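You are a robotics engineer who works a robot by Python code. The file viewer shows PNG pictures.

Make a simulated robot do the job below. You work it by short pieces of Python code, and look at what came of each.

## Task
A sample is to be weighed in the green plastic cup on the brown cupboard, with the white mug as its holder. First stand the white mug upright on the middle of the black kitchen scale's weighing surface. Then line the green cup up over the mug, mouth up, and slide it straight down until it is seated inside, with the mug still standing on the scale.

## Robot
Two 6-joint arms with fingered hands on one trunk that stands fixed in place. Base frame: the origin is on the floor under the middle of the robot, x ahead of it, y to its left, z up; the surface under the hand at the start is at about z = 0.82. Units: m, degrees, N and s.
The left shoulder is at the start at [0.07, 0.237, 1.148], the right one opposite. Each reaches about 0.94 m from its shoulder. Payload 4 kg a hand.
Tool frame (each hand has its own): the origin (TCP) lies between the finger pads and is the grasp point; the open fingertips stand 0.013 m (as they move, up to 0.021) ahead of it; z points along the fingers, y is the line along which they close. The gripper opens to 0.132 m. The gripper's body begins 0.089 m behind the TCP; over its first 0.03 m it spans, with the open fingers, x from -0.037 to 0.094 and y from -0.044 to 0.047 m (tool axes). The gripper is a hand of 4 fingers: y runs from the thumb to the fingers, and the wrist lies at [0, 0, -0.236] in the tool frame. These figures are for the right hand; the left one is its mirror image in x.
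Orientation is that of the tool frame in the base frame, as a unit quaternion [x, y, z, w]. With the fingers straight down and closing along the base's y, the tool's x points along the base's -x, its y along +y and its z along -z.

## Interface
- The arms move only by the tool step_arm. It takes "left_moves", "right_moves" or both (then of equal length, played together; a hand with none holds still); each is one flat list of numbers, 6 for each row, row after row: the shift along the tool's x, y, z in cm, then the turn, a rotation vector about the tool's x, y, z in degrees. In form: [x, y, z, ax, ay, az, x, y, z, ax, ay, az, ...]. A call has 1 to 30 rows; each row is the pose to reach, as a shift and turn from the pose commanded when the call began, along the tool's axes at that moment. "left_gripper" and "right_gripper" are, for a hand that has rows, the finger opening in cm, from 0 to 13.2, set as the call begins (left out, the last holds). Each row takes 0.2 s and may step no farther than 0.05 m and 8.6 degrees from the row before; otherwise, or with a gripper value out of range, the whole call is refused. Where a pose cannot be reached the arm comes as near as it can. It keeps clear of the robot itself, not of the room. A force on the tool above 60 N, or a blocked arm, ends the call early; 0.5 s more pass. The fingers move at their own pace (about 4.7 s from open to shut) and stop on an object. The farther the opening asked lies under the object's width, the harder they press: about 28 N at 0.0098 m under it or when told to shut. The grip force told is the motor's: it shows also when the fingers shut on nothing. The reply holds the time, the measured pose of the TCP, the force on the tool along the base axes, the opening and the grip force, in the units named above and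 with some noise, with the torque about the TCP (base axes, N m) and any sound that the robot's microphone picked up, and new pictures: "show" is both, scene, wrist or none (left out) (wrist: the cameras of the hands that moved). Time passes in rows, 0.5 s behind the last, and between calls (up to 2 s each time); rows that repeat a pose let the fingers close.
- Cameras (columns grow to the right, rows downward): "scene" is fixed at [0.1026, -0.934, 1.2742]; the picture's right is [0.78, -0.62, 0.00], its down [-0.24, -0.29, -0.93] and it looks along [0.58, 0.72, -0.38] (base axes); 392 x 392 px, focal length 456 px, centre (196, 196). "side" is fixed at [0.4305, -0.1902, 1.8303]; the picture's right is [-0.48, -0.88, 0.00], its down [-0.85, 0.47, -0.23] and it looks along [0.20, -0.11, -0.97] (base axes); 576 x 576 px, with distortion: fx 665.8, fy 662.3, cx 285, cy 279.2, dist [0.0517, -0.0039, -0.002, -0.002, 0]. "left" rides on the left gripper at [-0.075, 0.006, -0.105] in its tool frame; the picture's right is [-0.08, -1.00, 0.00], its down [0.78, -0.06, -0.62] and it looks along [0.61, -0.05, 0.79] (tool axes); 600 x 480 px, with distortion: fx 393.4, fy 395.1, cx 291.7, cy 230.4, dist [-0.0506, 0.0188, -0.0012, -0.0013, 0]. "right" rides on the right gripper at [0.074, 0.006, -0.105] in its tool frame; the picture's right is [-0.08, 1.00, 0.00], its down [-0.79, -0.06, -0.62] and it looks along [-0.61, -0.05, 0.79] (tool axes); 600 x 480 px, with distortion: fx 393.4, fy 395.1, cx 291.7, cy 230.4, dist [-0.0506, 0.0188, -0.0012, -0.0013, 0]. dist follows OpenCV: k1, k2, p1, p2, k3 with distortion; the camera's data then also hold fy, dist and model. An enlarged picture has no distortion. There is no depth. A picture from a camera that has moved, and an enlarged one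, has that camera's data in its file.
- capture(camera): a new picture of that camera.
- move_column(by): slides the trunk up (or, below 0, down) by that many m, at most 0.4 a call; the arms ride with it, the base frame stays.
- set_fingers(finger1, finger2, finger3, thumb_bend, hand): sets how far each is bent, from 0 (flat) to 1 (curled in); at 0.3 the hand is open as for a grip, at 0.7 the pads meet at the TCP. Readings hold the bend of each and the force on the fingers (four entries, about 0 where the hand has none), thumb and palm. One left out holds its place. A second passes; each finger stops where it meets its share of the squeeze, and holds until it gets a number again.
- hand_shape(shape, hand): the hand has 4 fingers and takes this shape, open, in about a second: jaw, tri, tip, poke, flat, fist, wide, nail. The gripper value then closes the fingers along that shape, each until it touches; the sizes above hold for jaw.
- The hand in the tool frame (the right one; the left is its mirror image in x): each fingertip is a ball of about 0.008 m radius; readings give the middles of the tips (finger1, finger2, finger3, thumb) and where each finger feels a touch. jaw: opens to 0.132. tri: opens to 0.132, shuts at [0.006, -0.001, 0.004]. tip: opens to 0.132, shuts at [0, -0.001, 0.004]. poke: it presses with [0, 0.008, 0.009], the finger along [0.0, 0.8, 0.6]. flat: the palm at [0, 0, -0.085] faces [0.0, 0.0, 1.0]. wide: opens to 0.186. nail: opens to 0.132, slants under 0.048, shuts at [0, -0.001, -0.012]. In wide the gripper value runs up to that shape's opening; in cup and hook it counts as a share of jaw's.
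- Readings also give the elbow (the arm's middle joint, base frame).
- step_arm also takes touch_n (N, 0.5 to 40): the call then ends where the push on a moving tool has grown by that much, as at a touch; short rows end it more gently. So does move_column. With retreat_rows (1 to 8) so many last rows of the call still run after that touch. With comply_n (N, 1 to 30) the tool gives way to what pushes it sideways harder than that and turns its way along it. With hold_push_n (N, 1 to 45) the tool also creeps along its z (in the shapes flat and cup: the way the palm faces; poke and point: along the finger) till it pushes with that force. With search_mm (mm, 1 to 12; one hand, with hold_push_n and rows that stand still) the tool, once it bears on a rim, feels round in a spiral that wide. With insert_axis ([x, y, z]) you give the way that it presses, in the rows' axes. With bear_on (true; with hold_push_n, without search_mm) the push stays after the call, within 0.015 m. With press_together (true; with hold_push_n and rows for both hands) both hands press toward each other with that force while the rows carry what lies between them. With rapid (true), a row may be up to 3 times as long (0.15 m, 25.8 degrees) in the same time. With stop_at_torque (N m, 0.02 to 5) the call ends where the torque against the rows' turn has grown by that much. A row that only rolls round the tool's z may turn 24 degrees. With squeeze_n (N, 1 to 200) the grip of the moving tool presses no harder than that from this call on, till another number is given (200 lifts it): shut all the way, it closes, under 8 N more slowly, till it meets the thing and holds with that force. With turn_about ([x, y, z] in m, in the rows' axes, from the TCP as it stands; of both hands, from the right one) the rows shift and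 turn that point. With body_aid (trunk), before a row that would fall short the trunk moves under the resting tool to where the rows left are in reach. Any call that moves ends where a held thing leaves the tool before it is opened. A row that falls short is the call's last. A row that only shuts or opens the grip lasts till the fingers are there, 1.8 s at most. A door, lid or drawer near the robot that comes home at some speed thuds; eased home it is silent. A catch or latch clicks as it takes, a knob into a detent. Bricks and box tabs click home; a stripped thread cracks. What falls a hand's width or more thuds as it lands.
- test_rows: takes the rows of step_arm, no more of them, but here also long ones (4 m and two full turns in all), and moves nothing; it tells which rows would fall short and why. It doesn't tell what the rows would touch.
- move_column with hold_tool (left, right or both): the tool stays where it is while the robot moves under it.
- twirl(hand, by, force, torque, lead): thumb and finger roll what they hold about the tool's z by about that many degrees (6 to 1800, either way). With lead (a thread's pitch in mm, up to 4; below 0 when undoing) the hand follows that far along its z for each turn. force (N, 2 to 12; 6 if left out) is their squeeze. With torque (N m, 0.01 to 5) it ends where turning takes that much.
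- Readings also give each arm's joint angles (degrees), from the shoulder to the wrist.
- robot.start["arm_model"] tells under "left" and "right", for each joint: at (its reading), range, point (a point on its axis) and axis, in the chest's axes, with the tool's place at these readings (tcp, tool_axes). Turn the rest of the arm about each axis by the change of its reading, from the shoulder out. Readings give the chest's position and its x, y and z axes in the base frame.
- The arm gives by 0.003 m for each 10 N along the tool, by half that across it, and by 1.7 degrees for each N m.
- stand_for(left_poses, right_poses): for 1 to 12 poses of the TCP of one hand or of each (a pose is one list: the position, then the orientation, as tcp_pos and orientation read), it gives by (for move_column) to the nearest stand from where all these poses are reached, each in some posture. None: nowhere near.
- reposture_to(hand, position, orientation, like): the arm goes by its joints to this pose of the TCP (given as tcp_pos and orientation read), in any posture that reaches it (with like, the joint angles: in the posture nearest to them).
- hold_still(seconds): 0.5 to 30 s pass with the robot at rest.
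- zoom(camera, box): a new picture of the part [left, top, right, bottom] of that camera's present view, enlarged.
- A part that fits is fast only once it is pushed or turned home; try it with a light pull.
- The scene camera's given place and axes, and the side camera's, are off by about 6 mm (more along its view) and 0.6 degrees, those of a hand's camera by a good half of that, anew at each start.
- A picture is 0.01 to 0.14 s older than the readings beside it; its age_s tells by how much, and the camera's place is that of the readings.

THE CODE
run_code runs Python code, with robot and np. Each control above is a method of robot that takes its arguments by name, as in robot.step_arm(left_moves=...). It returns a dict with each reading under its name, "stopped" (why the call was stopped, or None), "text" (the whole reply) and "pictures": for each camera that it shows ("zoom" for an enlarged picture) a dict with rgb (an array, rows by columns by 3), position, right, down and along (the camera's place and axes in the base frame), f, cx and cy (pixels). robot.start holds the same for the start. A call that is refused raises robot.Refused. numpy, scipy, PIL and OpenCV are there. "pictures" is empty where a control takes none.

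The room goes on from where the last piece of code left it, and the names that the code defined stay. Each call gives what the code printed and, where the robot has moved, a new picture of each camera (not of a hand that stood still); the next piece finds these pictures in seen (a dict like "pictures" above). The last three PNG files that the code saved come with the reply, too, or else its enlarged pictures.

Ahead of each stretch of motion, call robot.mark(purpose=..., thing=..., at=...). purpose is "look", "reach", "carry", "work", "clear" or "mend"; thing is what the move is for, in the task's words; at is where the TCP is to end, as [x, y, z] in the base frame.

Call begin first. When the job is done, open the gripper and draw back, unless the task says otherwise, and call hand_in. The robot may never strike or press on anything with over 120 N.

Request:
begin()

```text
The code runs in /workdir/runs/start0.
time_s: 0.0
left_tcp_pos: [0.6892, -0.0402, 1.093]
left_orientation: [0.001, 1.0, 0.0, 0.0]
left_wrist_force: [0.7, 0.2, 0.0]
left_wrist_torque: [0.0, -0.01, 0.03]
left_grip_width: 0.1315
left_gripper_force: 0.0
left_shape: jaw
left_bend: [0.3, 0.3, 0.3, 0.3]
left_finger forces: [0.1, 0.0, 0.0, 0.1, 0.0, 0.0]
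left_fingertips: [[-0.0229, 0.0739, 0.0044], [-0.0005, 0.0736, 0.005], [0.024, 0.0736, 0.0049], [-0.0008, -0.0758, 0.004]]
left_joint angles: [97.1, -23.5, 0.0, 17.4, 3.1, -113.8, 114.6]
left_elbow: [0.3916, 0.0958, 1.2197]
right_tcp_pos: [0.3399, -0.4314, 1.1359]
right_orientation: [-0.001, 1.0, 0.0, 0.0]
right_wrist_force: [-0.3, 0.2, 0.4]
right_wrist_torque: [-0.03, -0.02, 0.0]
right_grip_width: 0.1323
right_gripper_force: 0.1
right_shape: jaw
right_bend: [0.3, 0.3, 0.3, 0.3]
right_finger forces: [0.0, 0.0, 0.0, 0.1, 0.1, 0.0]
right_fingertips: [[0.0234, 0.0739, 0.0051], [-0.0001, 0.0742, 0.0043], [-0.0233, 0.0748, 0.0053], [0.0002, -0.0757, 0.0037]]
right_joint angles: [26.2, 113.1, 0.0, 120.5, -57.4, 101.6, 118.5]
right_elbow: [0.035, -0.5659, 1.2877]
trunk travel left (down, up): [-0.631, 0.309]
chest position: [-0.0003, -0.0008, 1.1471]
chest axes: [[1.0, -0.0001, -0.0003], [0.0001, 1.0, 0.0001], [0.0003, -0.0001, 1.0]]
at 0 s; pictures: scene, right, left, side
```

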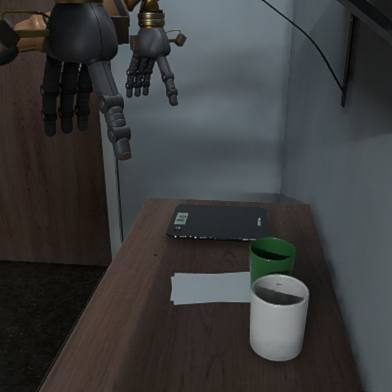

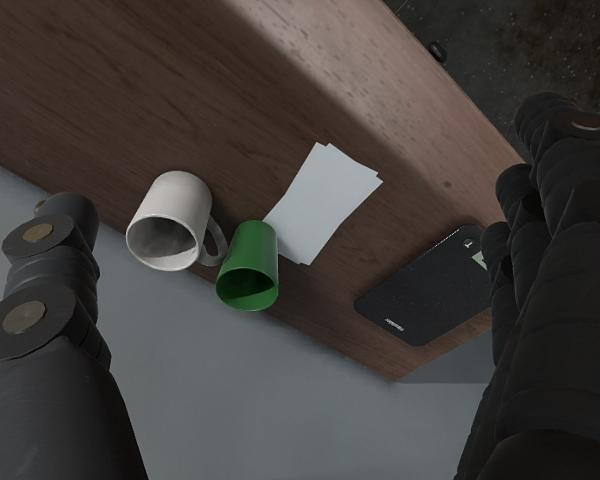

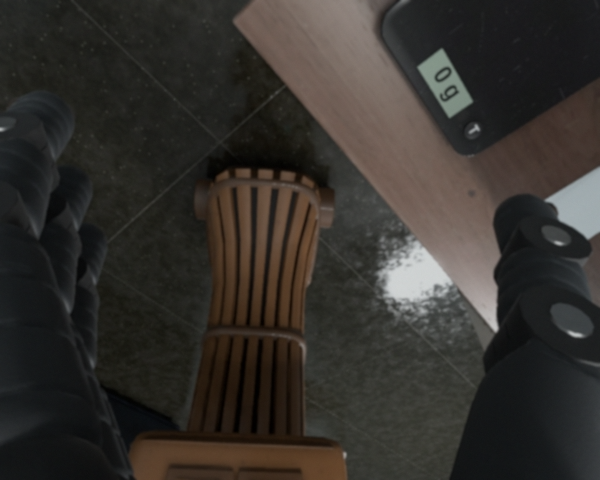

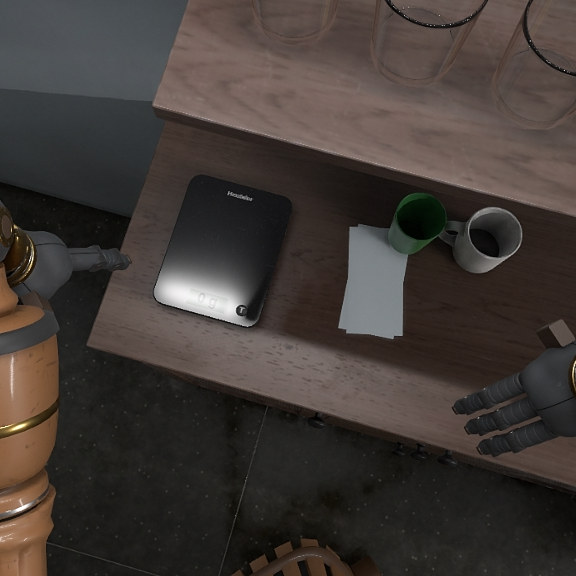

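```python
import numpy as np, cv2, json
from PIL import Image
S=robot.start
print(S.keys())
for k,p in S['pictures'].items():
    print(k,{a:(b if a!='rgb' else b.shape) for a,b in p.items()})
print(S['arm_model'])
z1=robot.zoom(camera='side',box=[370,170,540,340])
z2=robot.zoom(camera='scene',box=[210,225,350,365])
z3=robot.zoom(camera='right',box=[110,150,300,340])
for z in (z1,z2,z3):
    print({a:(b if a!='rgb' else b.shape) for a,b in z['pictures']['zoom'].items()})
```

```text
dict_keys(['stopped', 'text', 'time_s', 'left_tcp_pos', 'left_orientation', 'left_wrist_force', 'left_wrist_torque', 'left_grip_width', 'left_gripper_force', 'left_shape', 'left_bend', 'left_finger forces', 'left_fingertips', 'left_joint angles', 'left_elbow', 'right_tcp_pos', 'right_orientation', 'right_wrist_force', 'right_wrist_torque', 'right_grip_width', 'right_gripper_force', 'right_shape', 'right_bend', 'right_finger forces', 'right_fingertips', 'right_joint angles', 'right_elbow', 'trunk travel left (down, up)', 'chest position', 'chest axes', 'pictures', 'arm_model'])
scene {'position': array([ 0.1026, -0.934 ,  1.2742]), 'right': array([ 0.7818, -0.6236,  0.    ]), 'down': array([-0.2353, -0.295 , -0.9261]), 'along': array([ 0.5775,  0.724 , -0.3774]), 'f': 456.3, 'cx': 196.0, 'cy': 196.0, 'age_s': 0.131, 'rgb': (392, 392, 3)}
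right {'position': array([ 0.2651, -0.4268,  1.2401]), 'right': array([ 7.73e-02,  9.97e-01, -3.00e-04]), 'down': array([ 0.7846, -0.0607,  0.6171]), 'along': array([ 0.6152, -0.0479, -0.7868]), 'f': 393.4, 'cx': 291.7, 'cy': 230.4, 'fy': 395.1, 'dist': array([-0.0506,  0.0188, -0.0012, -0.0013,  0.    ]), 'model': 'radial', 'age_s': 0.102, 'rgb': (480, 600, 3)}
left {'position': array([ 0.764 , -0.0346,  1.1973]), 'right': array([ 7.84e-02, -9.97e-01, -9.00e-04]), 'down': array([-0.7857, -0.0624,  0.6154]), 'along': array([-0.6136, -0.0476, -0.7882]), 'f': 393.4, 'cx': 291.7, 'cy': 230.4, 'fy': 395.1, 'dist': array([-0.0506,  0.0188, -0.0012, -0.0013,  0.    ]), 'model': 'radial', 'age_s': 0.124, 'rgb': (480, 600, 3)}
side {'position': array([ 0.4305, -0.1902,  1.8303]), 'right': array([-0.4828, -0.8757,  0.    ]), 'down': array([-0.8529,  0.4702, -0.2269]), 'along': array([ 0.1987, -0.1096, -0.9739]), 'f': 665.8, 'cx': 285.0, 'cy': 279.2, 'fy': 662.3, 'dist': array([ 0.0517, -0.0039, -0.002 , -0.002 ,  0.    ]), 'model': 'radial', 'age_s': 0.104, 'rgb': (576, 576, 3)}
{'left': {'at': [97.12, -23.47, 0.0, 17.37, 3.11, -113.85, 114.6], 'range': [[-66.0, 170.0], [-23.0, 147.0], [0.0, 0.0], [2.0, 144.0], [-164.0, 164.0], [-115.0, 115.0], [-172.0, 172.0]], 'point': [[0.0696, 0.1639, 0.0003], [0.0696, 0.2369, 0.0002], [0.1675, 0.194, 0.0125], [0.3919, 0.0941, 0.0722], [0.495, 0.0488, 0.0879], [0.6882, -0.0395, 0.182], [0.6882, -0.0395, 0.127]], 'axis': [[0.0, -1.0, 0.0001], [-0.1243, 0.0001, 0.9922], [0.0, 0.0, 0.0], [-0.3952, -0.9173, -0.0494], [-0.8315, 0.3801, -0.4051], [-0.4158, -0.9094, 0.0002], [-0.0007, 0.0005, 1.0]], 'slides': [False, False, False, False, False, False, False], 'tcp': [0.6884, -0.0396, -0.0544], 'tool_axes': [[-1.0, -0.0006, -0.0007], [-0.0006, 1.0, -0.0005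], [0.0007, -0.0005, -1.0]]}, 'right': {'at': [26.16, 113.14, 0.0, 120.55, -57.4, 101.56, 118.5], 'range': [[-66.0, 170.0], [-23.0, 147.0], [0.0, 0.0], [2.0, 144.0], [-164.0, 164.0], [-115.0, 115.0], [-172.0, 172.0]], 'point': [[0.0696, -0.1636, 0.0003], [0.0696, -0.2366, 0.0003], [0.051, -0.3354, 0.0382], [0.0356, -0.5661, 0.1406], [0.1393, -0.5398, 0.179], [0.3393, -0.4312, 0.2256], [0.3393, -0.4312, 0.1706]], 'axis': [[0.0, -1.0, 0.0001], [-0.8974, -0.0001, -0.4411], [0.0, 0.0, 0.0], [-0.4056, 0.3931, 0.8252], [0.861, 0.4674, 0.2006], [-0.477, 0.8789, -0.0003], [0.0003, -0.0002, -1.0]], 'slides': [False, False, False, False, False, False, False], 'tcp': [0.3393, -0.4313, -0.0108], 'tool_axes': [[-1.0, 0.0002, -0.0003], [0.0002, 1.0, -0.0002], [0.0003, -0.0002, -1.0]]}}
{'position': array([ 0.4305, -0.1902,  1.8303]), 'right': array([-0.4828, -0.8757,  0.    ]), 'down': array([-0.8529,  0.4702, -0.2269]), 'along': array([ 0.1987, -0.1096, -0.9739]), 'f': 2248.6, 'cx': -283.8, 'cy': 369.6, 'age_s': 0.104, 'rgb': (576, 576, 3)}
{'position': array([ 0.1026, -0.934 ,  1.2742]), 'right': array([ 0.7818, -0.6236,  0.    ]), 'down': array([-0.2353, -0.295 , -0.9261]), 'along': array([ 0.5775,  0.724 , -0.3774]), 'f': 1277.5, 'cx': -39.2, 'cy': -81.2, 'age_s': 0.131, 'rgb': (392, 392, 3)}
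{'position': array([ 0.2651, -0.4268,  1.2401]), 'right': array([ 7.73e-02,  9.97e-01, -3.00e-04]), 'down': array([ 0.7846, -0.0607,  0.6171]), 'along': array([ 0.6152, -0.0479, -0.7868]), 'f': 983.9, 'cx': 519.3, 'cy': 201.8, 'age_s': 0.102, 'rgb': (479, 600, 3)}
at 0 s; pictures: 002_zoom.png, 003_zoom.png, 004_zoom.png
```

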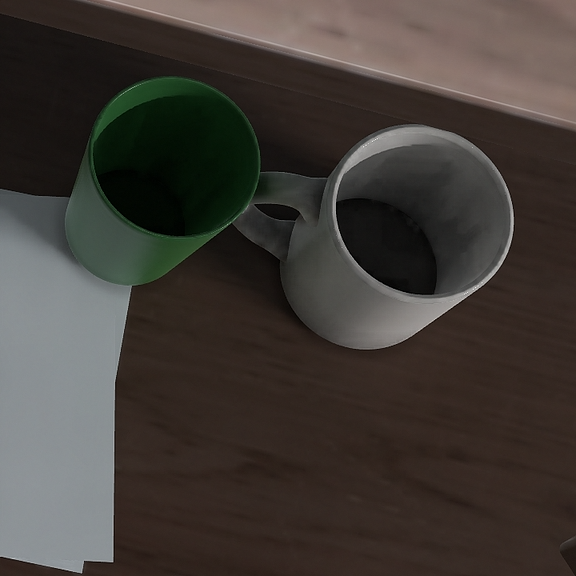

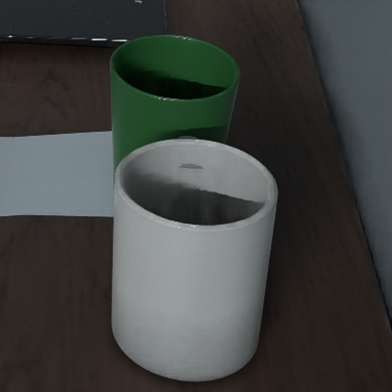

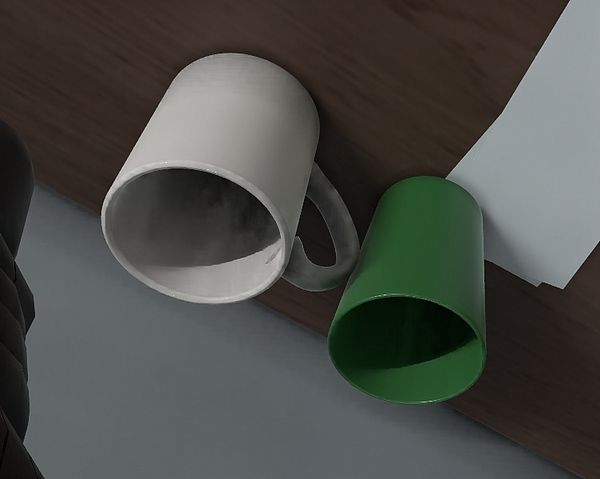

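```python
from scipy.optimize import least_squares
from scipy.spatial.transform import Rotation as Rot
def ray(p,uv):
    uv=np.array(uv,float).reshape(-1,2)
    K=np.array([[p['f'],0,p['cx']],[0,p.get('fy',p['f']),p['cy']],[0,0,1]])
    d=np.array(p.get('dist',np.zeros(5)),float)
    n=cv2.undistortPoints(uv.reshape(-1,1,2),K,d).reshape(-1,2)
    r=n[:,:1]*p['right']+n[:,1:]*p['down']+p['along']
    return r/np.linalg.norm(r,axis=1,keepdims=True)
def proj(p,X):
    X=np.array(X,float).reshape(-1,3)-p['position']
    c=np.stack([X@p['right'],X@p['down'],X@p['along']],1)
    K=np.array([[p['f'],0,p['cx']],[0,p.get('fy',p['f']),p['cy']],[0,0,1]])
    d=np.array(p.get('dist',np.zeros(5)),float)
    return cv2.projectPoints(c,np.zeros(3),np.zeros(3),K,d)[0].reshape(-1,2)
def onz(p,uv,z):
    r=ray(p,uv); t=(z-p['position'][2])/r[:,2]
    return p['position']+r*t[:,None]
def tri(obs):
    A=np.zeros((3,3));b=np.zeros(3)
    for p,uv in obs:
        r=ray(p,uv)[0];M=np.eye(3)-np.outer(r,r);A+=M;b+=M@p['position']
    X=np.linalg.solve(A,b)
    return X,[np.linalg.norm(np.cross(X-p['position'],ray(p,uv)[0])) for p,uv in obs]
np.set_printoptions(precision=4,suppress=True)
Z1,Z2,Z3=[z['pictures']['zoom'] for z in (z1,z2,z3)]
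P=S['pictures']
def fitcirc(obs,x0):
    def res(x):
        o=[]
        for p,uv in obs:
            Q=onz(p,uv,x[2]); o+=list(np.linalg.norm(Q[:,:2]-x[:2],axis=1)-x[3])
        return o
    r=least_squares(res,x0); return r.x,np.std(r.fun)
mug_obs=[(Z1,[(327,205),(415,125),(514,220),(425,303),(352,150),(487,275),(485,152),(352,271)]),
(Z2,[(116,178),(190,138),(278,190),(200,229)]),
(Z3,[(102,218),(180,160),(290,245),(210,303)])]
cup_obs=[(Z1,[(88,150),(170,77),(261,160),(175,238)]),(Z2,[(110,62),(170,35),(240,72),(180,100)]),(Z3,[(328,342),(400,295),(486,355),(415,404)])]
print(fitcirc(mug_obs,[.4,-.55,.92,.04]));print(fitcirc(cup_obs,[.5,-.5,.92,.04]))
for o in mug_obs:
    Q=onz(o[0],o[1],.92);print(Q.mean(0))
print('scale side', onz(P['side'],[(193,172),(295,196),(258,329),(150,300)],.84))
print('cupboard corner', tri([(P['side'],(87,345)),(P['left'],(233,20)),(P['scene'],(146,199))]))
print('knot', tri([(P['side'],(265,347)),(P['left'],(471,193)),(P['scene'],(156,256)),(P['right'],(447,184))]))
print('tare', tri([(P['side'],(242,310)),(P['left'],(473,130)),(P['right'],(468,243))]))
z4=robot.zoom(camera='side',box=[135,160,315,340])
z5=robot.zoom(camera='scene',box=[150,160,290,300])
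z6=robot.zoom(camera='right',box=[340,210,510,360])
Z4,Z5,Z6=[z['pictures']['zoom'] for z in (z4,z5,z6)]
```

```text
(array([ 0.5311, -0.5876,  0.9138,  0.0398]), np.float64(0.0018204110815427505))
(array([ 0.6018, -0.5064,  0.92  ,  0.037 ]), np.float64(0.001393914617371946))
[ 0.5325 -0.5859  0.92  ]
[ 0.5217 -0.5922  0.92  ]
[ 0.522  -0.5842  0.92  ]
scale side [[ 0.8559 -0.2588  0.84  ]
 [ 0.7431 -0.3806  0.84  ]
 [ 0.5845 -0.2289  0.84  ]
 [ 0.7025 -0.1073  0.84  ]]
cupboard corner (array([0.6926, 0.0117, 0.8138]), [np.float64(0.0022065471515241705), np.float64(0.0021876467254505227), np.float64(0.0029671871071452168)])
knot (array([ 0.5475, -0.2441,  0.8152]), [np.float64(0.02118134693478638), np.float64(0.015253026706800506), np.float64(0.0054442003128947316), np.float64(0.008869394774876803)])
tare (array([ 0.6209, -0.2202,  0.84  ]), [np.float64(0.0017066013508171955), np.float64(0.0027539872029856446), np.float64(0.004447235933367415)])
at 0 s; pictures: 005_zoom.png, 006_zoom.png, 007_zoom.png
```

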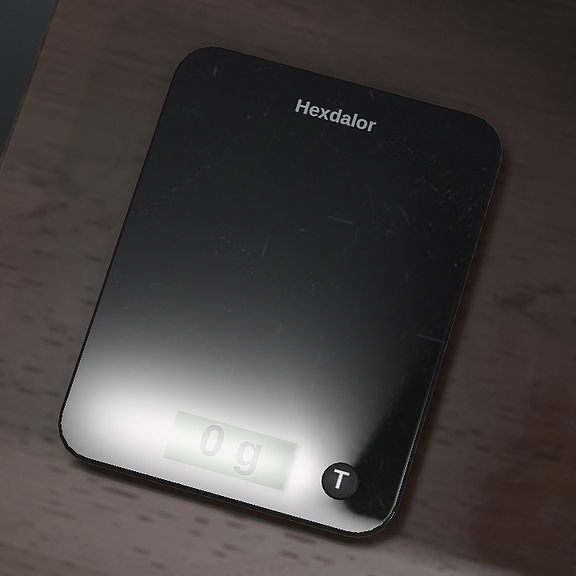

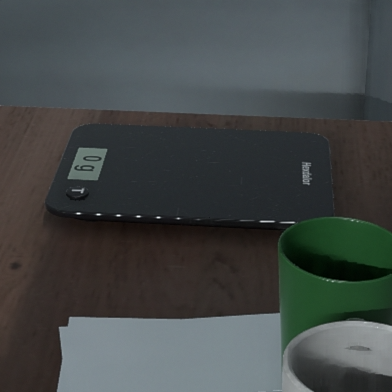

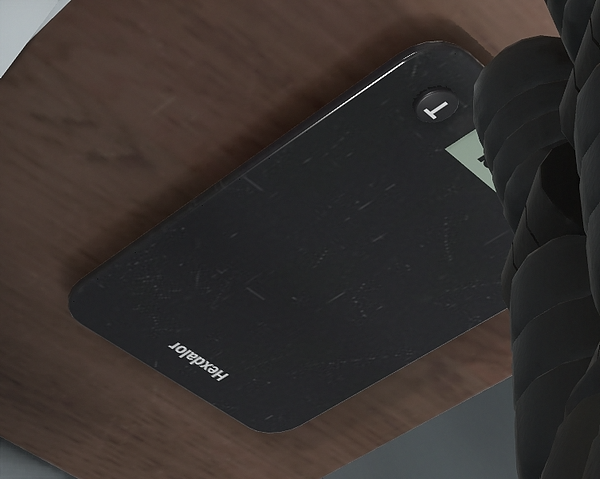

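```python
z7=robot.zoom(camera='scene',box=[232,0,392,160])
z8=robot.zoom(camera='side',box=[120,0,400,280])
def up(p,name,s=2):
    Image.fromarray(p['rgb']).resize((p['rgb'].shape[1]*s,p['rgb'].shape[0]*s),Image.BICUBIC).save(name)
def gam(a,g=0.6): return (255*(a/255.)**g).astype(np.uint8)
Image.fromarray(gam(z7['pictures']['zoom']['rgb'])).resize((784,784)).save('a.png')
Image.fromarray(gam(P['scene']['rgb'])).resize((1176,1176),Image.BICUBIC).save('b.png')
Image.fromarray(gam(P['side']['rgb'])).resize((1152,1152),Image.BICUBIC).save('c.png')
```

```text
at 0 s; pictures: a.png, b.png, c.png
```

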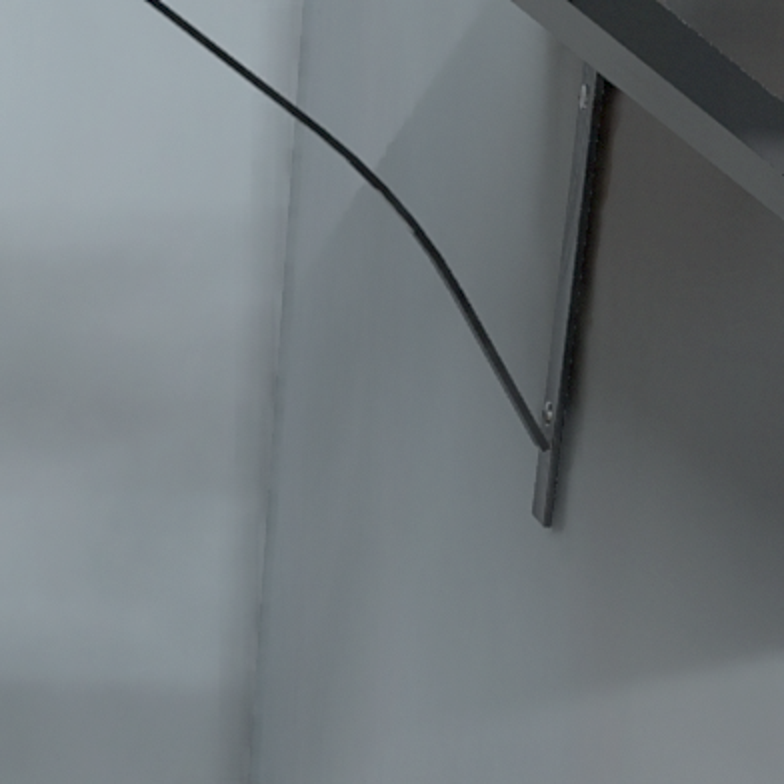

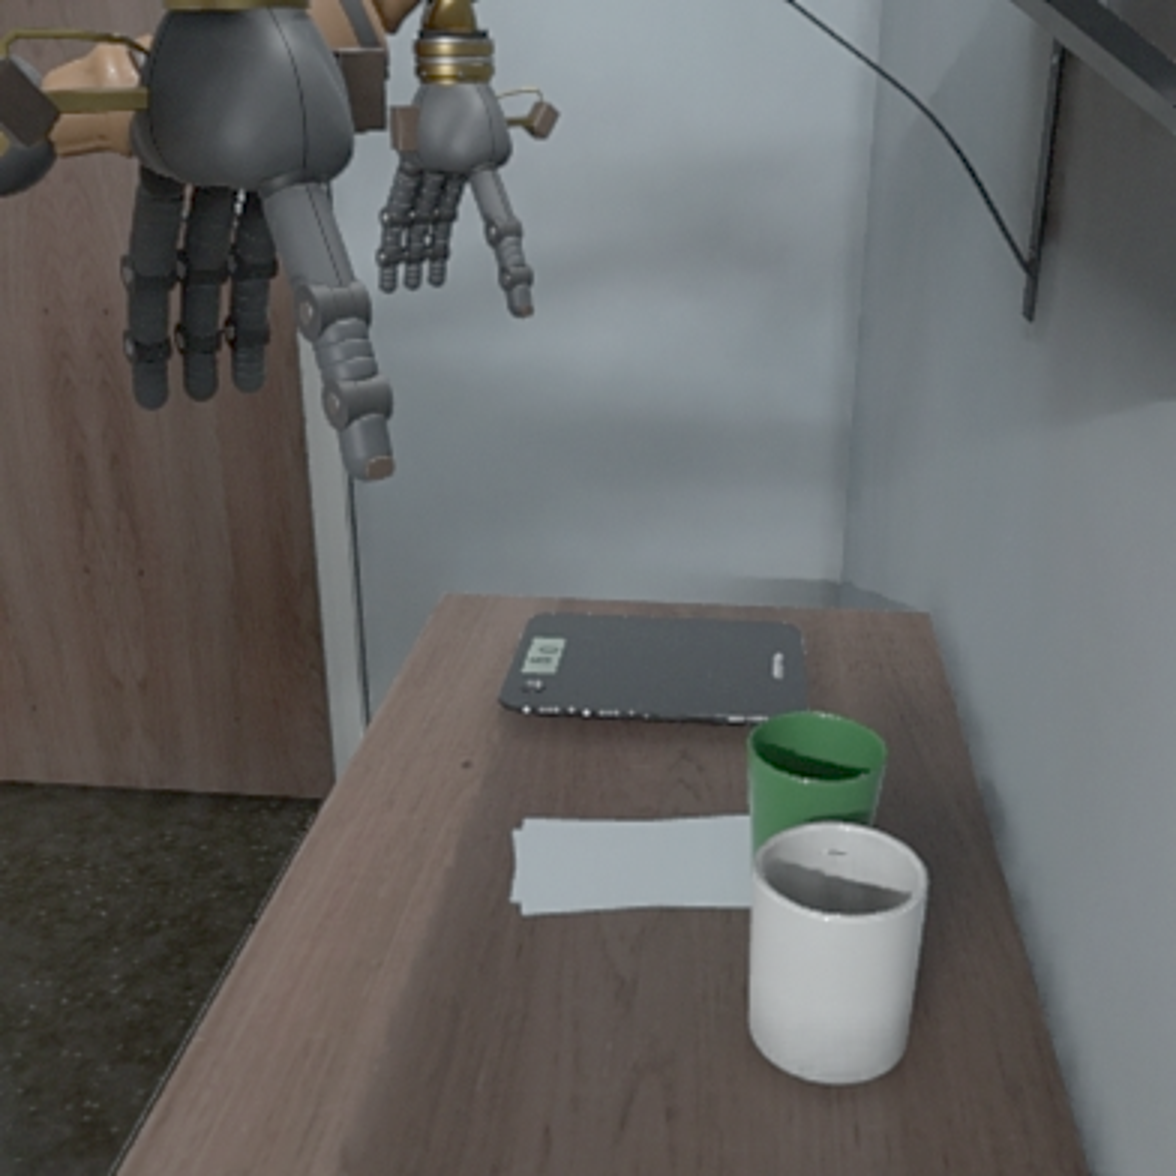

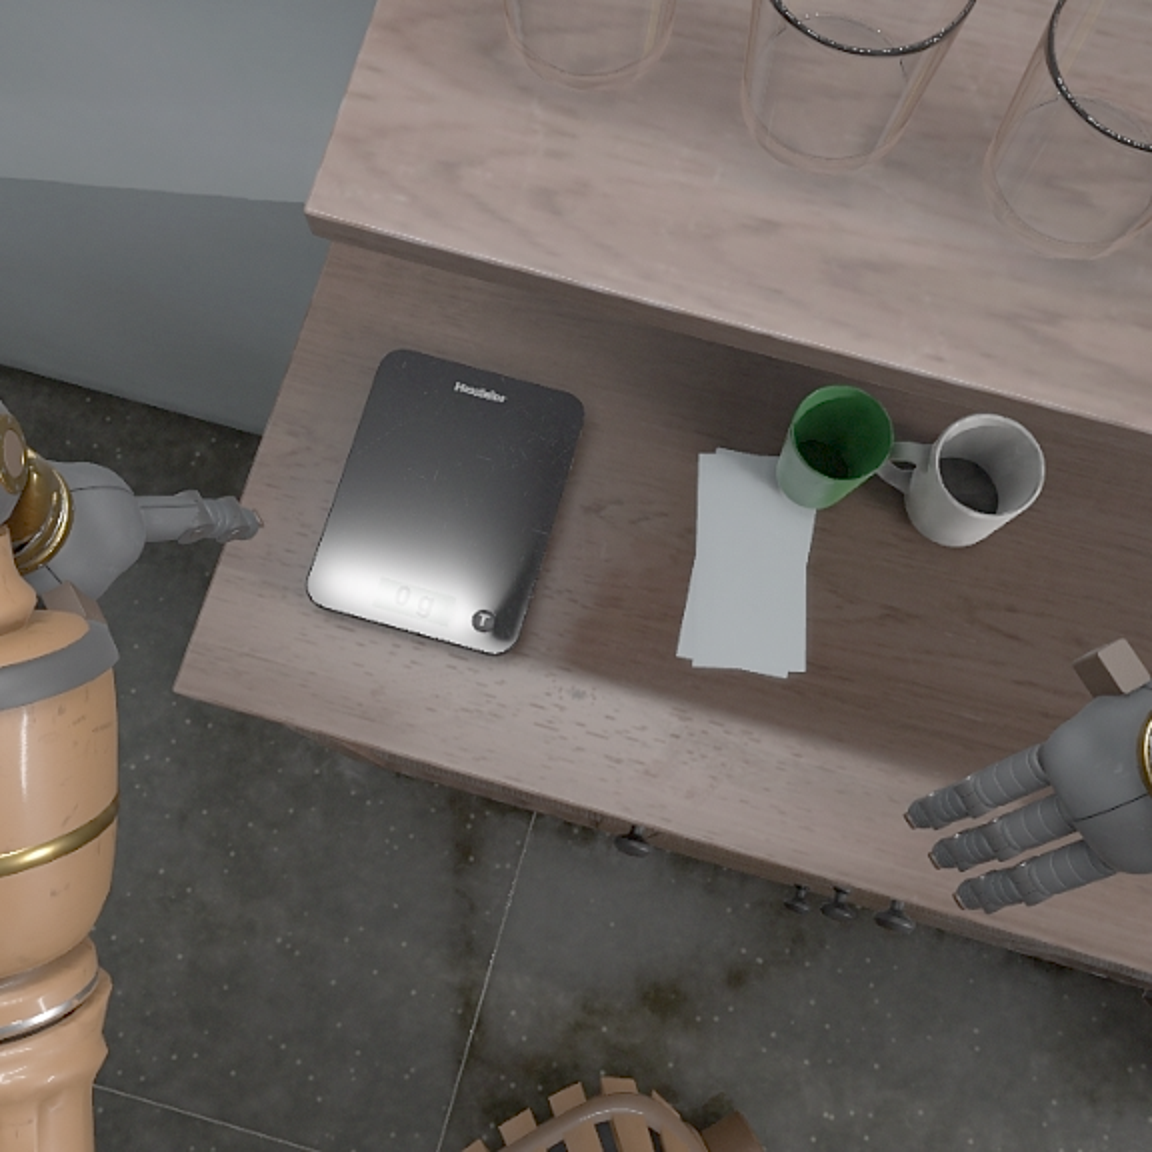

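```python
zt=0.817
b=onz(P['scene'],[(310,204.5),(362,392)],zt); f=onz(P['scene'],[(147,198.5),(40,392)],zt)
print('back',b,'front',f)
f2=onz(P['side'],[(87,345),(576,490)],zt);print('front side',f2)
b2=onz(P['right'],[(0,166),(393,382)],zt);print('back right',b2)
u=(f2[0]-f2[1]);u/=np.linalg.norm(u);n=np.array([u[1],-u[0],0]);print(u,n,np.degrees(np.arctan2(n[1],n[0])))
print('front n',f@n,f2@n,'back n',b@n,b2@n)
def onplane(p,uv,nn,d):
    r=ray(p,uv);t=(d-p['position']@nn)/(r@nn);return p['position']+r*t[:,None]
def un(X): X=np.array(X).reshape(-1,3);return np.stack([X@u,X@n,X[:,2]],1)
wall=(b2@n).mean()+0.015
B=onplane(P['scene'],[(343,106),(352,14),(343,90)],n,wall);print('bracket',un(B))
ub=(B@u).mean()
print('brace',un(onplane(P['scene'],[(343,90),(316,47),(300,29),(263,0)],u,ub)))
print('mug',un([.5311,-.5876,.914]),'cup',un([.6018,-.5064,.92]),'scale',un([.722,-.244,.84]))
for z in (1.25,1.3,1.35,1.4,1.45):
    print(z,un(onz(P['side'],[(153,105),(576,214),(190,0)],z)))
print('scene cam',un(P['scene']['position']))
print('hands',un(S['left_tcp_pos']),un(S['right_tcp_pos']))
```

```text
back [[ 0.9928 -0.2821  0.817 ]
 [ 0.5513 -0.7155  0.817 ]] front [[ 0.691   0.0096  0.817 ]
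 [ 0.226  -0.456   0.817 ]]
front side [[ 0.6918  0.0088  0.817 ]
 [ 0.16   -0.52    0.817 ]]
back right [[ 0.4682 -0.8039  0.817 ]
 [ 0.9922 -0.281   0.817 ]]
[0.7091 0.7051 0.    ] [ 0.7051 -0.7091  0.    ] -45.16002693323062
front n [0.4805 0.4827] [0.4816 0.4816] back n [0.9001 0.8961] [0.9002 0.8989]
bracket [[0.3172 0.9145 1.1036]
 [0.3366 0.9145 1.2675]
 [0.3355 0.9145 1.131 ]]
brace [[0.3298 0.9134 1.1319]
 [0.3298 0.855  1.2102]
 [0.3298 0.8229 1.2417]
 [0.3298 0.7522 1.2912]]
mug [[-0.0377  0.7911  0.914 ]] cup [[0.0696 0.7834 0.92  ]] scale [[0.3399 0.6821 0.84  ]]
1.25 [[ 0.3764  0.6964  1.25  ]
 [-0.0277  0.7008  1.25  ]
 [ 0.3772  0.8128  1.25  ]]
1.3 [[ 0.3588  0.6741  1.3   ]
 [-0.0105  0.6782  1.3   ]
 [ 0.3594  0.7806  1.3   ]]
1.35 [[0.3411 0.6519 1.35  ]
 [0.0066 0.6556 1.35  ]
 [0.3417 0.7483 1.35  ]]
1.4 [[0.3234 0.6297 1.4   ]
 [0.0237 0.633  1.4   ]
 [0.3239 0.716  1.4   ]]
1.45 [[0.3057 0.6075 1.45  ]
 [0.0409 0.6104 1.45  ]
 [0.3062 0.6838 1.45  ]]
scene cam [[-0.5858  0.7346  1.2742]]
hands [[0.4604 0.5145 1.093 ]] [[-0.0632  0.5456  1.1359]]
at 0 s; pictures: none, as the robot has not moved
```

```python
def zm(c,box): return robot.zoom(camera=c,box=box)['pictures']['zoom']
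Zc_side=zm('side',[370,175,466,271]); Zm_side=zm('side',[432,190,528,286])
Zc_r=zm('right',[190,212,315,316]); Zm_r=zm('right',[110,165,245,275])
Zc_s=zm('scene',[238,228,306,296]); Zm_s=zm('scene',[232,270,328,366])
def sv(p,name,g=0.6,s=1.5):
    a=gam(p['rgb'],g);Image.fromarray(a).resize((int(a.shape[1]*s),int(a.shape[0]*s)),Image.BICUBIC).save(name)
def pair(a,b,name,g=.6):
    A,B=gam(a['rgb'],g),gam(b['rgb'],g);h=max(A.shape[0],B.shape[0])
    o=np.zeros((h,1200,3),np.uint8);o[:A.shape[0],:A.shape[1]]=A;o[:B.shape[0],600:600+B.shape[1]]=B;Image.fromarray(o).save(name)
pair(Zc_side,Zm_side,'a.png');pair(Zc_r,Zm_r,'b.png');pair(Zc_s,Zm_s,'c.png')
```

```text
at 0 s; pictures: a.png, b.png, c.png
```

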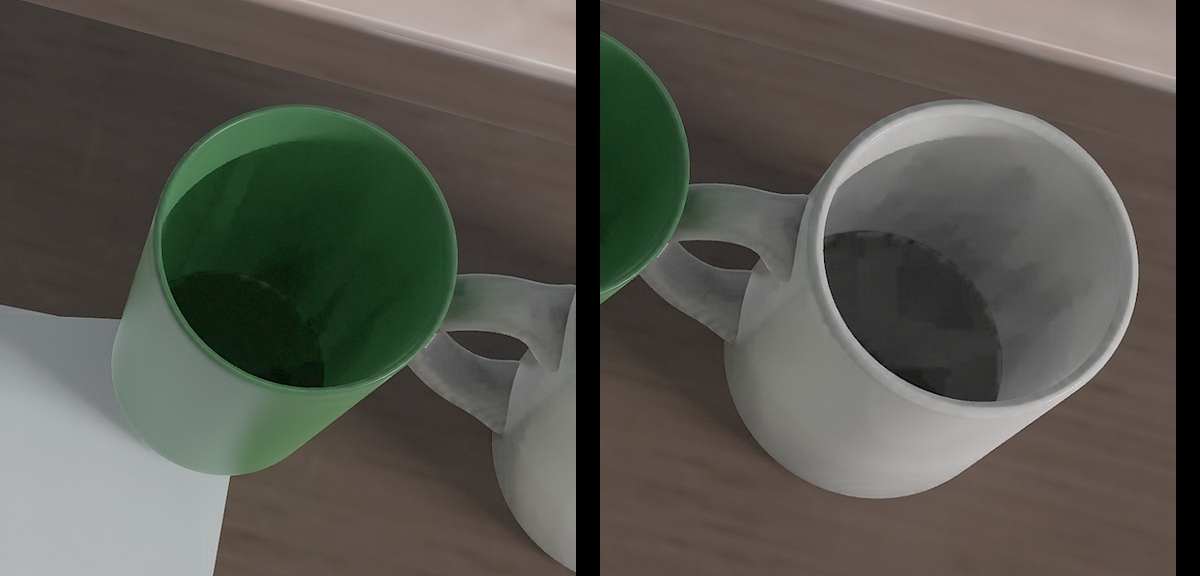

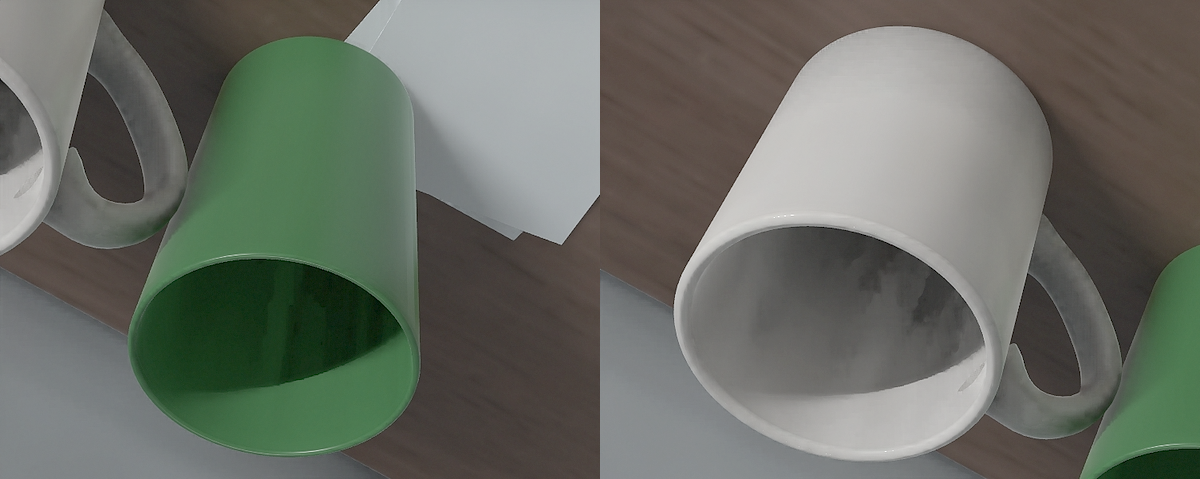

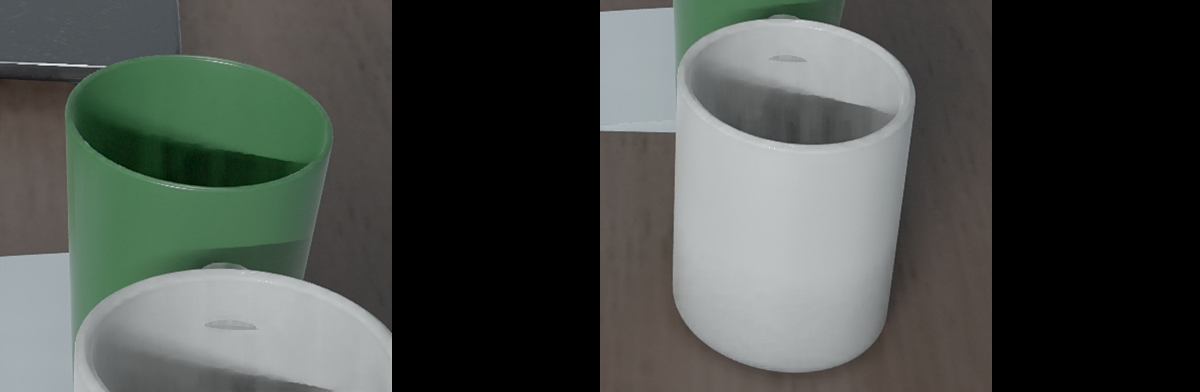

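```python
cams=['scene','side','right','left']
def adj(p,c):
    R=Rot.from_rotvec(c[3:]).as_matrix();q=dict(p)
    q['position']=p['position']+c[:3]
    for k in('right','down','along'):q[k]=R@p[k]
    return q
circ={
'cup_rim':[('side',Zc_side,[(300,104),(457,265),(152,245),(325,393),(200,142),(400,143),(420,352),(200,350)]),('right',Zc_r,[(128,345),(260,254),(420,365),(300,456),(200,437),(380,432),(170,279),(360,285)]),('scene',Zc_s,[(66,108),(170,55),(333,135),(230,191),(120,167),(280,79)])],
'cup_bot':[('side',Zc_side,[(111,365),(130,425),(170,460),(225,476),(270,466)]),('right',Zc_r,[(228,75),(260,46),(305,36),(360,49),(400,80),(412,108)])],
'mug_rim':[('side',Zm_side,[(360,100),(538,265),(213,245),(385,418),(260,140),(480,143),(500,370),(260,365)]),('right',Zm_r,[(74,310),(205,212),(401,360),(275,461),(150,425),(110,245),(330,255),(360,438)]),('scene',Zm_s,[(77,75),(180,18),(315,98),(215,153),(120,130),(270,42)])],
'mug_in':[('side',Zm_side,[(223,245),(385,402),(522,265),(365,115)]),('right',Zm_r,[(88,310),(210,226),(386,350),(275,449)])],
'mug_bot':[('side',Zm_side,[(124,365),(150,435),(210,483),(280,498),(345,482)]),('right',Zm_r,[(210,58),(250,33),(300,26),(370,44),(430,95),(452,150)]),('scene',Zm_s,[(73,295),(110,348),(195,373),(260,358),(287,322)])],
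'mug_floor':[('side',Zm_side,[(225,237),(270,230),(330,252),(380,305),(402,365)])]}
pts={'tare':[('side',Z4,(341,479)),('scene',Z5,(77,191)),('right',Z6,(436,107)),('left',P['left'],(473,130))],
'corner':[('side',P['side'],(87,345)),('left',P['left'],(233,20)),('scene',P['scene'],(147.5,198))],
'logo':[('side',Z4,(336,116)),('scene',Z5,(307,173)),('right',Z6,(199,363))],
'disp':[('side',Z4,(298,445)),('scene',Z5,(99,181)),('right',Z6,(444,149)),('left',P['left'],(474,100))],
'paper':[('side',Z1,(113,562)),('scene',Z5,(59,392)),('right',P['right'],(317,142))][::2],
'bc':[('scene',P['scene'],(310,204)),('right',P['right'],(393,382))]}
def tips(r,h):
    R=Rot.from_quat(r[h+'_orientation']);return R.apply(np.array(r[h+'_fingertips']))+np.array(r[h+'_tcp_pos'])
for h in('left','right'):
    print(h,'side',proj(P['side'],tips(S,h))*2,'scene',proj(P['scene'],tips(S,h))*3)
def unpack(x):
    C={c:x[6*i:6*i+6] for i,c in enumerate(cams)};y=x[24:]
    cc,mc=y[0:2],y[2:4]
    G={'cup_rim':(cc,y[4],y[5]),'cup_bot':(cc,y[6]+.002,y[7]),'mug_rim':(mc,y[8],y[9]),'mug_in':(mc,y[8],y[10]),'mug_bot':(mc,y[6]+.003,y[11]),'mug_floor':(mc,y[12],y[13])}
    X={k:y[14+3*i:17+3*i] for i,k in enumerate(pts)}
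    return C,G,X
def res(x):
    C,G,X=unpack(x);o=[]
    for c in cams:
        s=1 if c in('scene','side') else .55
        o+=list(C[c][:3]/(.004*s))+list(C[c][3:]/(np.radians(.4)*s))
    for k,ob in circ.items():
        c0,z,r=G[k]
        for c,p,uv in ob:
            Q=onz(adj(p,C[c]),uv,z);o+=list((np.linalg.norm(Q[:,:2]-c0,axis=1)-r)/.0007)
    for k,ob in pts.items():
        for c,p,uv in ob:
            q=adj(p,C[c]);o+=list(np.cross(X[k]-q['position'],ray(q,uv)[0])/.001)
    for k in('corner','bc','paper'):o.append((X[k][2]-x[30])/.001)
    return np.array(o)
x0=np.r_[np.zeros(24),.6,-.506,.531,-.587,.92,.037,.817,.028,.914,.04,.036,.04,.825,.035,np.concatenate([tri([(p,uv) for _,p,uv in ob])[0] for ob in pts.values()])]
r=least_squares(res,x0,x_scale=.01);C,G,X=unpack(r.x);print(np.std(r.fun));print(C);print(G);print(X)
```

```text
left side [[-23.8994 616.9769]
 [ -6.7762 651.4137]
 [ 10.9552 689.5559]
 [237.512  526.7588]] scene [[433.3856 274.6122]
 [410.1842 278.2506]
 [383.9185 281.3188]
 [518.2835 303.6611]]
right side [[ 968.5796  907.1166]
 [ 943.0554  865.6062]
 [ 916.8381  825.5941]
 [1189.2137  724.1954]] scene [[145.3674 386.554 ]
 [196.0507 376.6928]
 [244.0019 371.1424]
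 [366.8312 450.3249]]
0.8077341497106258
{'scene': array([ 0.003 , -0.0028,  0.0038,  0.0019,  0.0044,  0.0031]), 'side': array([ 0.0011,  0.0055,  0.005 , -0.0037,  0.003 , -0.008 ]), 'right': array([ 0.0025,  0.0001, -0.0011, -0.0055, -0.001 , -0.0037]), 'left': array([-0.0037, -0.0009, -0.0015, -0.0004,  0.0036, -0.0003])}
{'cup_rim': (array([ 0.6   , -0.5072]), np.float64(0.9230476358960209), np.float64(0.03677001241184724)), 'cup_bot': (array([ 0.6   , -0.5072]), np.float64(0.8258161841806717), np.float64(0.03008065053709811)), 'mug_rim': (array([ 0.5278, -0.5885]), np.float64(0.9177683153101388), np.float64(0.03966208550567581)), 'mug_in': (array([ 0.5278, -0.5885]), np.float64(0.9177683153101388), np.float64(0.03605602769094863)), 'mug_bot': (array([ 0.5278, -0.5885]), np.float64(0.8268161841806717), np.float64(0.03779321829985362)), 'mug_floor': (array([ 0.5278, -0.5885]), np.float64(0.8241267811614713), np.float64(0.03590524424634806))}
{'tare': array([ 0.6195, -0.2213,  0.8432]), 'corner': array([0.6909, 0.0089, 0.8225]), 'logo': array([ 0.7824, -0.3064,  0.8417]), 'disp': array([ 0.6462, -0.2123,  0.8403]), 'paper': array([ 0.4678, -0.4165,  0.8238]), 'bc': array([ 0.9822, -0.2884,  0.824 ])}
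at 0 s; pictures: none, as the robot has not moved
```

```python
A=lambda p,c:adj(p,C[c])
print('handle root top',onz(A(Zm_side,'side'),[(207,197),(190,280)],.903))
print('handle far',tri([(A(Zm_side,'side'),(90,210)),(A(Zm_r,'right'),(480,425))]))
print('handle scene',onz(A(Zm_s,'scene'),[(183,16)],.908), 'spot',tri([(A(Zm_s,'scene'),(187,58)),(A(Zm_r,'right'),(370,378))]))
for z in(.87,.88,.89):print(z,onz(A(Zm_r,'right'),[(522,375)],z),onz(A(Zm_side,'side'),[(45,268)],z))
# scale outline
def line(a,b):return np.cross([*a,1],[*b,1])
L=[line((225,49),(480,118)),line((501,160),(392,510)),line((355,533),(78,457)),line((60,420),(177,70))]
cs=[np.cross(L[i],L[(i+1)%4]) for i in range(4)];cs=[c[:2]/c[2] for c in cs]
SC=onz(A(Z4,'side'),cs,.841);print(SC,un(SC),SC.mean(0),un(SC.mean(0)))
print('display',un(onz(A(Z4,'side'),[(178,411),(298,445)],.841)))
AM=S['arm_model']
def fk(h,q,chest=np.array([0,0,1.1471])):
    m=AM[h];R=np.eye(3);t=np.zeros(3);ps=[]
    for i in range(7):
        p=np.array(m['point'][i]);a=np.array(m['axis'][i]);ps.append(R@p+t+chest)
        if np.linalg.norm(a)>.5:
            Ri=Rot.from_rotvec(a/np.linalg.norm(a)*np.radians(q[i]-m['at'][i])).as_matrix()
            t=t+R@(p-Ri@p);R=R@Ri
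    return R@np.array(m['tcp'])+t+chest,R@np.array(m['tool_axes']).T,np.array(ps)
def ik(h,p,Rt,q0,chest=np.array([0,0,1.1471])):
    def f(q):
        a,b,_=fk(h,q,chest);return np.r_[(a-p)*5,(Rot.from_matrix(b)*Rt.inv()).as_rotvec(),q[2]]
    r=least_squares(f,q0);return r.x,np.linalg.norm(r.fun)
R0=Rot.from_quat([0,1,0,0])
def ori(yaw,tilt=0): # tilt: fingers lean forward (toward +x before yaw)
    return Rot.from_euler('z',yaw,degrees=True)*Rot.from_euler('y',-tilt,degrees=True)*R0
q=np.array(S['right_joint angles'])
for nm,p,o in[('low',[.39,-.47,1.0],ori(15)),('abovemug',[.528,-.5885,.965],ori(30)),('mug',[.528,-.5885,.90],ori(30)),('via',[.51,-.42,.945],ori(30)),('scale',[.728,-.25,.945],ori(30)),('scale',[.728,-.25,.99],ori(30)),('cup',[.6,-.507,.925],ori(-35,30)),('over',[.728,-.25,1.055],ori(-35,30)),('in',[.728,-.25,.95],ori(-35,30))]:
    q,e=ik('right',np.array(p),o,q);ps=fk('right',q)[2];print(nm,q.round(0),round(e,4),'elbow',un(ps[3]),'mid',un(ps[4]),'wrist',un(ps[5]))
print(ori(-35,30).as_matrix())
```

```text
handle root top [[ 0.5625 -0.5676  0.903 ]
 [ 0.5467 -0.5524  0.903 ]]
handle far (array([ 0.5738, -0.5404,  0.9017]), [np.float64(0.0007501277805399215), np.float64(0.0007501277805398914)])
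handle scene [[ 0.568 -0.547  0.908]] spot (array([ 0.5518, -0.5639,  0.9051]), [np.float64(3.90209771252275e-06), np.float64(3.9020977123242235e-06)])
0.87 [[ 0.5839 -0.5343  0.87  ]] [[ 0.5713 -0.5351  0.87  ]]
0.88 [[ 0.5753 -0.5314  0.88  ]] [[ 0.5699 -0.5315  0.88  ]]
0.89 [[ 0.5667 -0.5285  0.89  ]] [[ 0.5685 -0.5279  0.89  ]]
[[ 0.7351 -0.3795  0.841 ]
 [ 0.5851 -0.2244  0.841 ]
 [ 0.7011 -0.1073  0.841 ]
 [ 0.8543 -0.2611  0.841 ]] [[0.2537 0.7874 0.841 ]
 [0.2566 0.5717 0.841 ]
 [0.4214 0.5705 0.841 ]
 [0.4217 0.7875 0.841 ]] [ 0.7189 -0.2431  0.841 ] [[0.3384 0.6793 0.841 ]]
display [[0.3685 0.605  0.841 ]
 [0.3084 0.6048 0.841 ]]
low [ 15.  90.  -0. 118. -83. 106. 104.] 0.0557 elbow [[-0.3487  0.4923  1.1556]] mid [[-0.2561  0.5515  1.1845]] wrist [[-0.039   0.6145  1.238 ]]
abovemug [-32. 129.  -0.  79. -46.  65.  51.] 0.0 elbow [[-0.2089  0.5169  1.3236]] mid [[-0.1639  0.618   1.2979]] wrist [[-0.0405  0.7896  1.2014]]
mug [-39. 129.  -0.  80. -46.  58.  50.] 0.0 elbow [[-0.1968  0.5324  1.3009]] mid [[-0.1546  0.63    1.2608]] wrist [[-0.0405  0.7896  1.1364]]
via [-29. 143.  -0. 104. -44.  50.  71.] 0.0 elbow [[-0.1535  0.4866  1.3827]] mid [[-0.0833  0.5589  1.3301]] wrist [[0.0655 0.6574 1.1814]]
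scale [-62. 179.   0.  51.  -1.  67.  59.] 0.0 elbow [[0.1122 0.4565 1.2861]] mid [[0.1907 0.5375 1.2722]] wrist [[0.34   0.6906 1.1814]]
scale [-59. 179.   0.  49.  -1.  72.  59.] 0.0 elbow [[0.1068 0.451  1.3032]] mid [[0.1859 0.5326 1.2988]] wrist [[0.34   0.6906 1.2264]]
cup [-34. 138.  -0. 104. -94.  33. 173.] 0.0 elbow [[-0.1618  0.5094  1.352 ]] mid [[-0.0955  0.5785  1.2907]] wrist [[0.0472 0.6663 1.1298]]
over [-39. 187.  -0.  80. -22.  39. 145.] 0.0 elbow [[0.0905 0.3621 1.4024]] mid [[0.1729 0.4356 1.3751]] wrist [[0.3191 0.5743 1.2598]]
in [-48. 187.   0.  83. -32.  28. 157.] 0.0 elbow [[0.118  0.3868 1.3597]] mid [[0.1942 0.4548 1.3099]] wrist [[0.3192 0.5743 1.1548]]
[[-0.7094  0.5736  0.4096]
 [ 0.4967  0.8192 -0.2868]
 [-0.5    -0.     -0.866 ]]
at 0 s; pictures: none, as the robot has not moved
```

```python
rng=np.array(AM['right']['range'])
def chk(lst,dz=0,q=np.array([50,40,0,70,-130,80,50.])):
    ch=np.array([0,0,1.1471+dz])
    for nm,p,o in lst:
        q,e=ik('right',np.array(p),o,q,ch);ps=fk('right',q,ch)[2]
        ok=np.all((q>=rng[:,0]-.01)&(q<=rng[:,1]+.01))
        print(nm,q.round(0),round(e,3),ok,'elbow',un(ps[3])[0],'wrist',un(ps[5])[0])
lst=[('abovemug',[.528,-.5885,.965],ori(30)),('mug',[.528,-.5885,.90],ori(30)),('via',[.51,-.42,.945],ori(30)),('via2',[.6,-.33,.945],ori(30)),('scale',[.725,-.25,.945],ori(30)),('scale',[.725,-.25,.99],ori(30)),('cup',[.6,-.507,.925],ori(-35,30)),('over',[.725,-.25,1.055],ori(-35,30)),('in',[.725,-.25,.95],ori(-35,30))]
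for dz in(0,.1,.2):
    print(dz);chk(lst,dz)
print('flip');chk(lst,0.1,np.array([50,40,0,70,50,-80,-120.]))
```

```text
0
abovemug [  45.   51.    0.   79. -137.  128.   49.] 0.0 False elbow [-0.1828  0.5429  1.0102] wrist [-0.0405  0.7896  1.2014]
mug [  37.   51.   -0.   80. -134.  120.   51.] 0.0 False elbow [-0.2023  0.527   0.9861] wrist [-0.0405  0.7896  1.1364]
via [  38.   37.    0.  104. -134.  138.   73.] 0.0 False elbow [-0.1294  0.5107  0.9403] wrist [0.0655 0.6574 1.1814]
via2 [  49.   14.    0.   90. -166.  139.   60.] 0.0 False elbow [0.0231 0.4777 0.9434] wrist [0.1928 0.657  1.1814]
scale [  68.    1.   -0.   52. -179.  120.   59.] 0.0 False elbow [0.1201 0.4646 1.0396] wrist [0.3379 0.6885 1.1814]
scale [  72.    1.   -0.   50. -180.  123.   59.] 0.0 False elbow [0.1257 0.47   1.0686] wrist [0.3379 0.6885 1.2264]
cup [  29.   42.   -0.  104. -154.  107.  126.] 0.0 True elbow [-0.1741  0.4973  0.9294] wrist [0.0472 0.6663 1.1298]
over [  62.   -7.   -0.   81. -205.  117.  114.] 0.0 False elbow [0.1461 0.4168 1.0062] wrist [0.317  0.5722 1.2598]
in [  50.   -7.   -0.   84. -205.  108.  116.] 0.0 False elbow [0.1211 0.3893 0.9407] wrist [0.317  0.5722 1.1548]
0.1
abovemug [  33.   51.    0.   79. -134.  115.   51.] 0.0 False elbow [-0.2081  0.5187  1.074 ] wrist [-0.0405  0.7896  1.2014]
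mug [  27.   49.    0.   77. -135.  108.   49.] 0.0 True elbow [-0.2106  0.504   1.0517] wrist [-0.0405  0.7896  1.1364]
via [  25.   37.   -0.  104. -138.  126.   70.] 0.0 False elbow [-0.1613  0.4746  1.0003] wrist [0.0655 0.6574 1.1814]
via2 [  39.   14.    0.   89. -166.  128.   60.] 0.0 False elbow [-0.0055  0.4479  0.9954] wrist [0.1928 0.657  1.1814]
scale [  59.    1.   -0.   51. -179.  110.   59.] 0.0 False elbow [0.1068 0.4513 1.092 ] wrist [0.3379 0.6885 1.1814]
scale [  63.    1.    0.   52. -179.  115.   59.] 0.0 False elbow [0.1126 0.4571 1.1106] wrist [0.3379 0.6885 1.2264]
cup [  19.   39.    0.  101. -158.   94.  127.] 0.0 True elbow [-0.1913  0.4608  0.9935] wrist [0.0472 0.6663 1.1298]
over [  50.   -7.    0.   84. -205.  108.  116.] 0.0 False elbow [0.1224 0.3907 1.0433] wrist [0.317  0.5722 1.2598]
in [  40.   -7.    0.   82. -204.   97.  120.] 0.0 False elbow [0.0943 0.3645 0.9969] wrist [0.317  0.5722 1.1548]
0.2
abovemug [  25.   47.   -0.   74. -137.  104.   48.] 0.0 True elbow [-0.2078  0.4965  1.14  ] wrist [-0.0405  0.7896  1.2014]
mug [  23.   43.    0.   68. -141.   97.   45.] 0.0 True elbow [-0.1959  0.4842  1.1199] wrist [-0.0405  0.7896  1.1364]
via [  17.   33.   -0.   98. -146.  114.   65.] 0.0 True elbow [-0.171   0.4366  1.0676] wrist [0.0655 0.6574 1.1814]
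via2 [  31.   13.   -0.   84. -168.  115.   58.] 0.0 False elbow [-0.0251  0.4192  1.0647] wrist [0.1928 0.657  1.1814]
scale [  55.    1.    0.   42. -179.   97.   59.] 0.0 False elbow [0.0989 0.4427 1.1696] wrist [0.3379 0.6885 1.1814]
scale [  57.    1.   -0.   47. -179.  104.   59.] 0.0 False elbow [0.1012 0.4454 1.176 ] wrist [0.3379 0.6885 1.2264]
cup [  13.   33.   -0.   93. -164.   81.  126.] 0.0 True elbow [-0.1871  0.4249  1.0623] wrist [0.0472 0.6663 1.1298]
over [  41.   -7.   -0.   82. -204.   98.  120.] 0.0 False elbow [0.0956 0.3656 1.0986] wrist [0.317  0.5722 1.2598]
in [  34.   -7.    0.   75. -203.   85.  125.] 0.0 False elbow [0.0718 0.3475 1.0708] wrist [0.317  0.5722 1.1548]
flip
abovemug [  33.   51.    0.   79.   46. -115. -129.] 0.0 False elbow [-0.2081  0.5187  1.074 ] wrist [-0.0405  0.7895  1.2014]
mug [  27.   49.    0.   77.   45. -108. -131.] 0.0 True elbow [-0.2106  0.504   1.0517] wrist [-0.0405  0.7895  1.1364]
via [  25.   37.    0.  104.   42. -126. -110.] 0.0 False elbow [-0.1613  0.4746  1.0003] wrist [0.0655 0.6574 1.1814]
via2 [  39.   14.   -0.   89.   14. -128. -120.] 0.0 False elbow [-0.0054  0.4478  0.9954] wrist [0.1928 0.657  1.1814]
scale [  59.    1.    0.   51.    1. -110. -121.] 0.0 True elbow [0.1068 0.4512 1.0919] wrist [0.3379 0.6884 1.1814]
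scale [  63.    1.    0.   52.    1. -115. -121.] 0.0 True elbow [0.1126 0.4571 1.1105] wrist [0.3379 0.6884 1.2264]
cup [ 19.  39.  -0. 101.  22. -94. -53.] 0.0 True elbow [-0.1913  0.4607  0.9935] wrist [0.0472 0.6663 1.1297]
over [  50.   -7.    0.   84.  -25. -108.  -64.] 0.0 True elbow [0.1224 0.3906 1.0433] wrist [0.317  0.5722 1.2597]
in [ 40.  -7.   0.  82. -24. -97. -60.] 0.0 True elbow [0.0943 0.3644 0.9969] wrist [0.317  0.5722 1.1547]
at 0 s; pictures: none, as the robot has not moved
```

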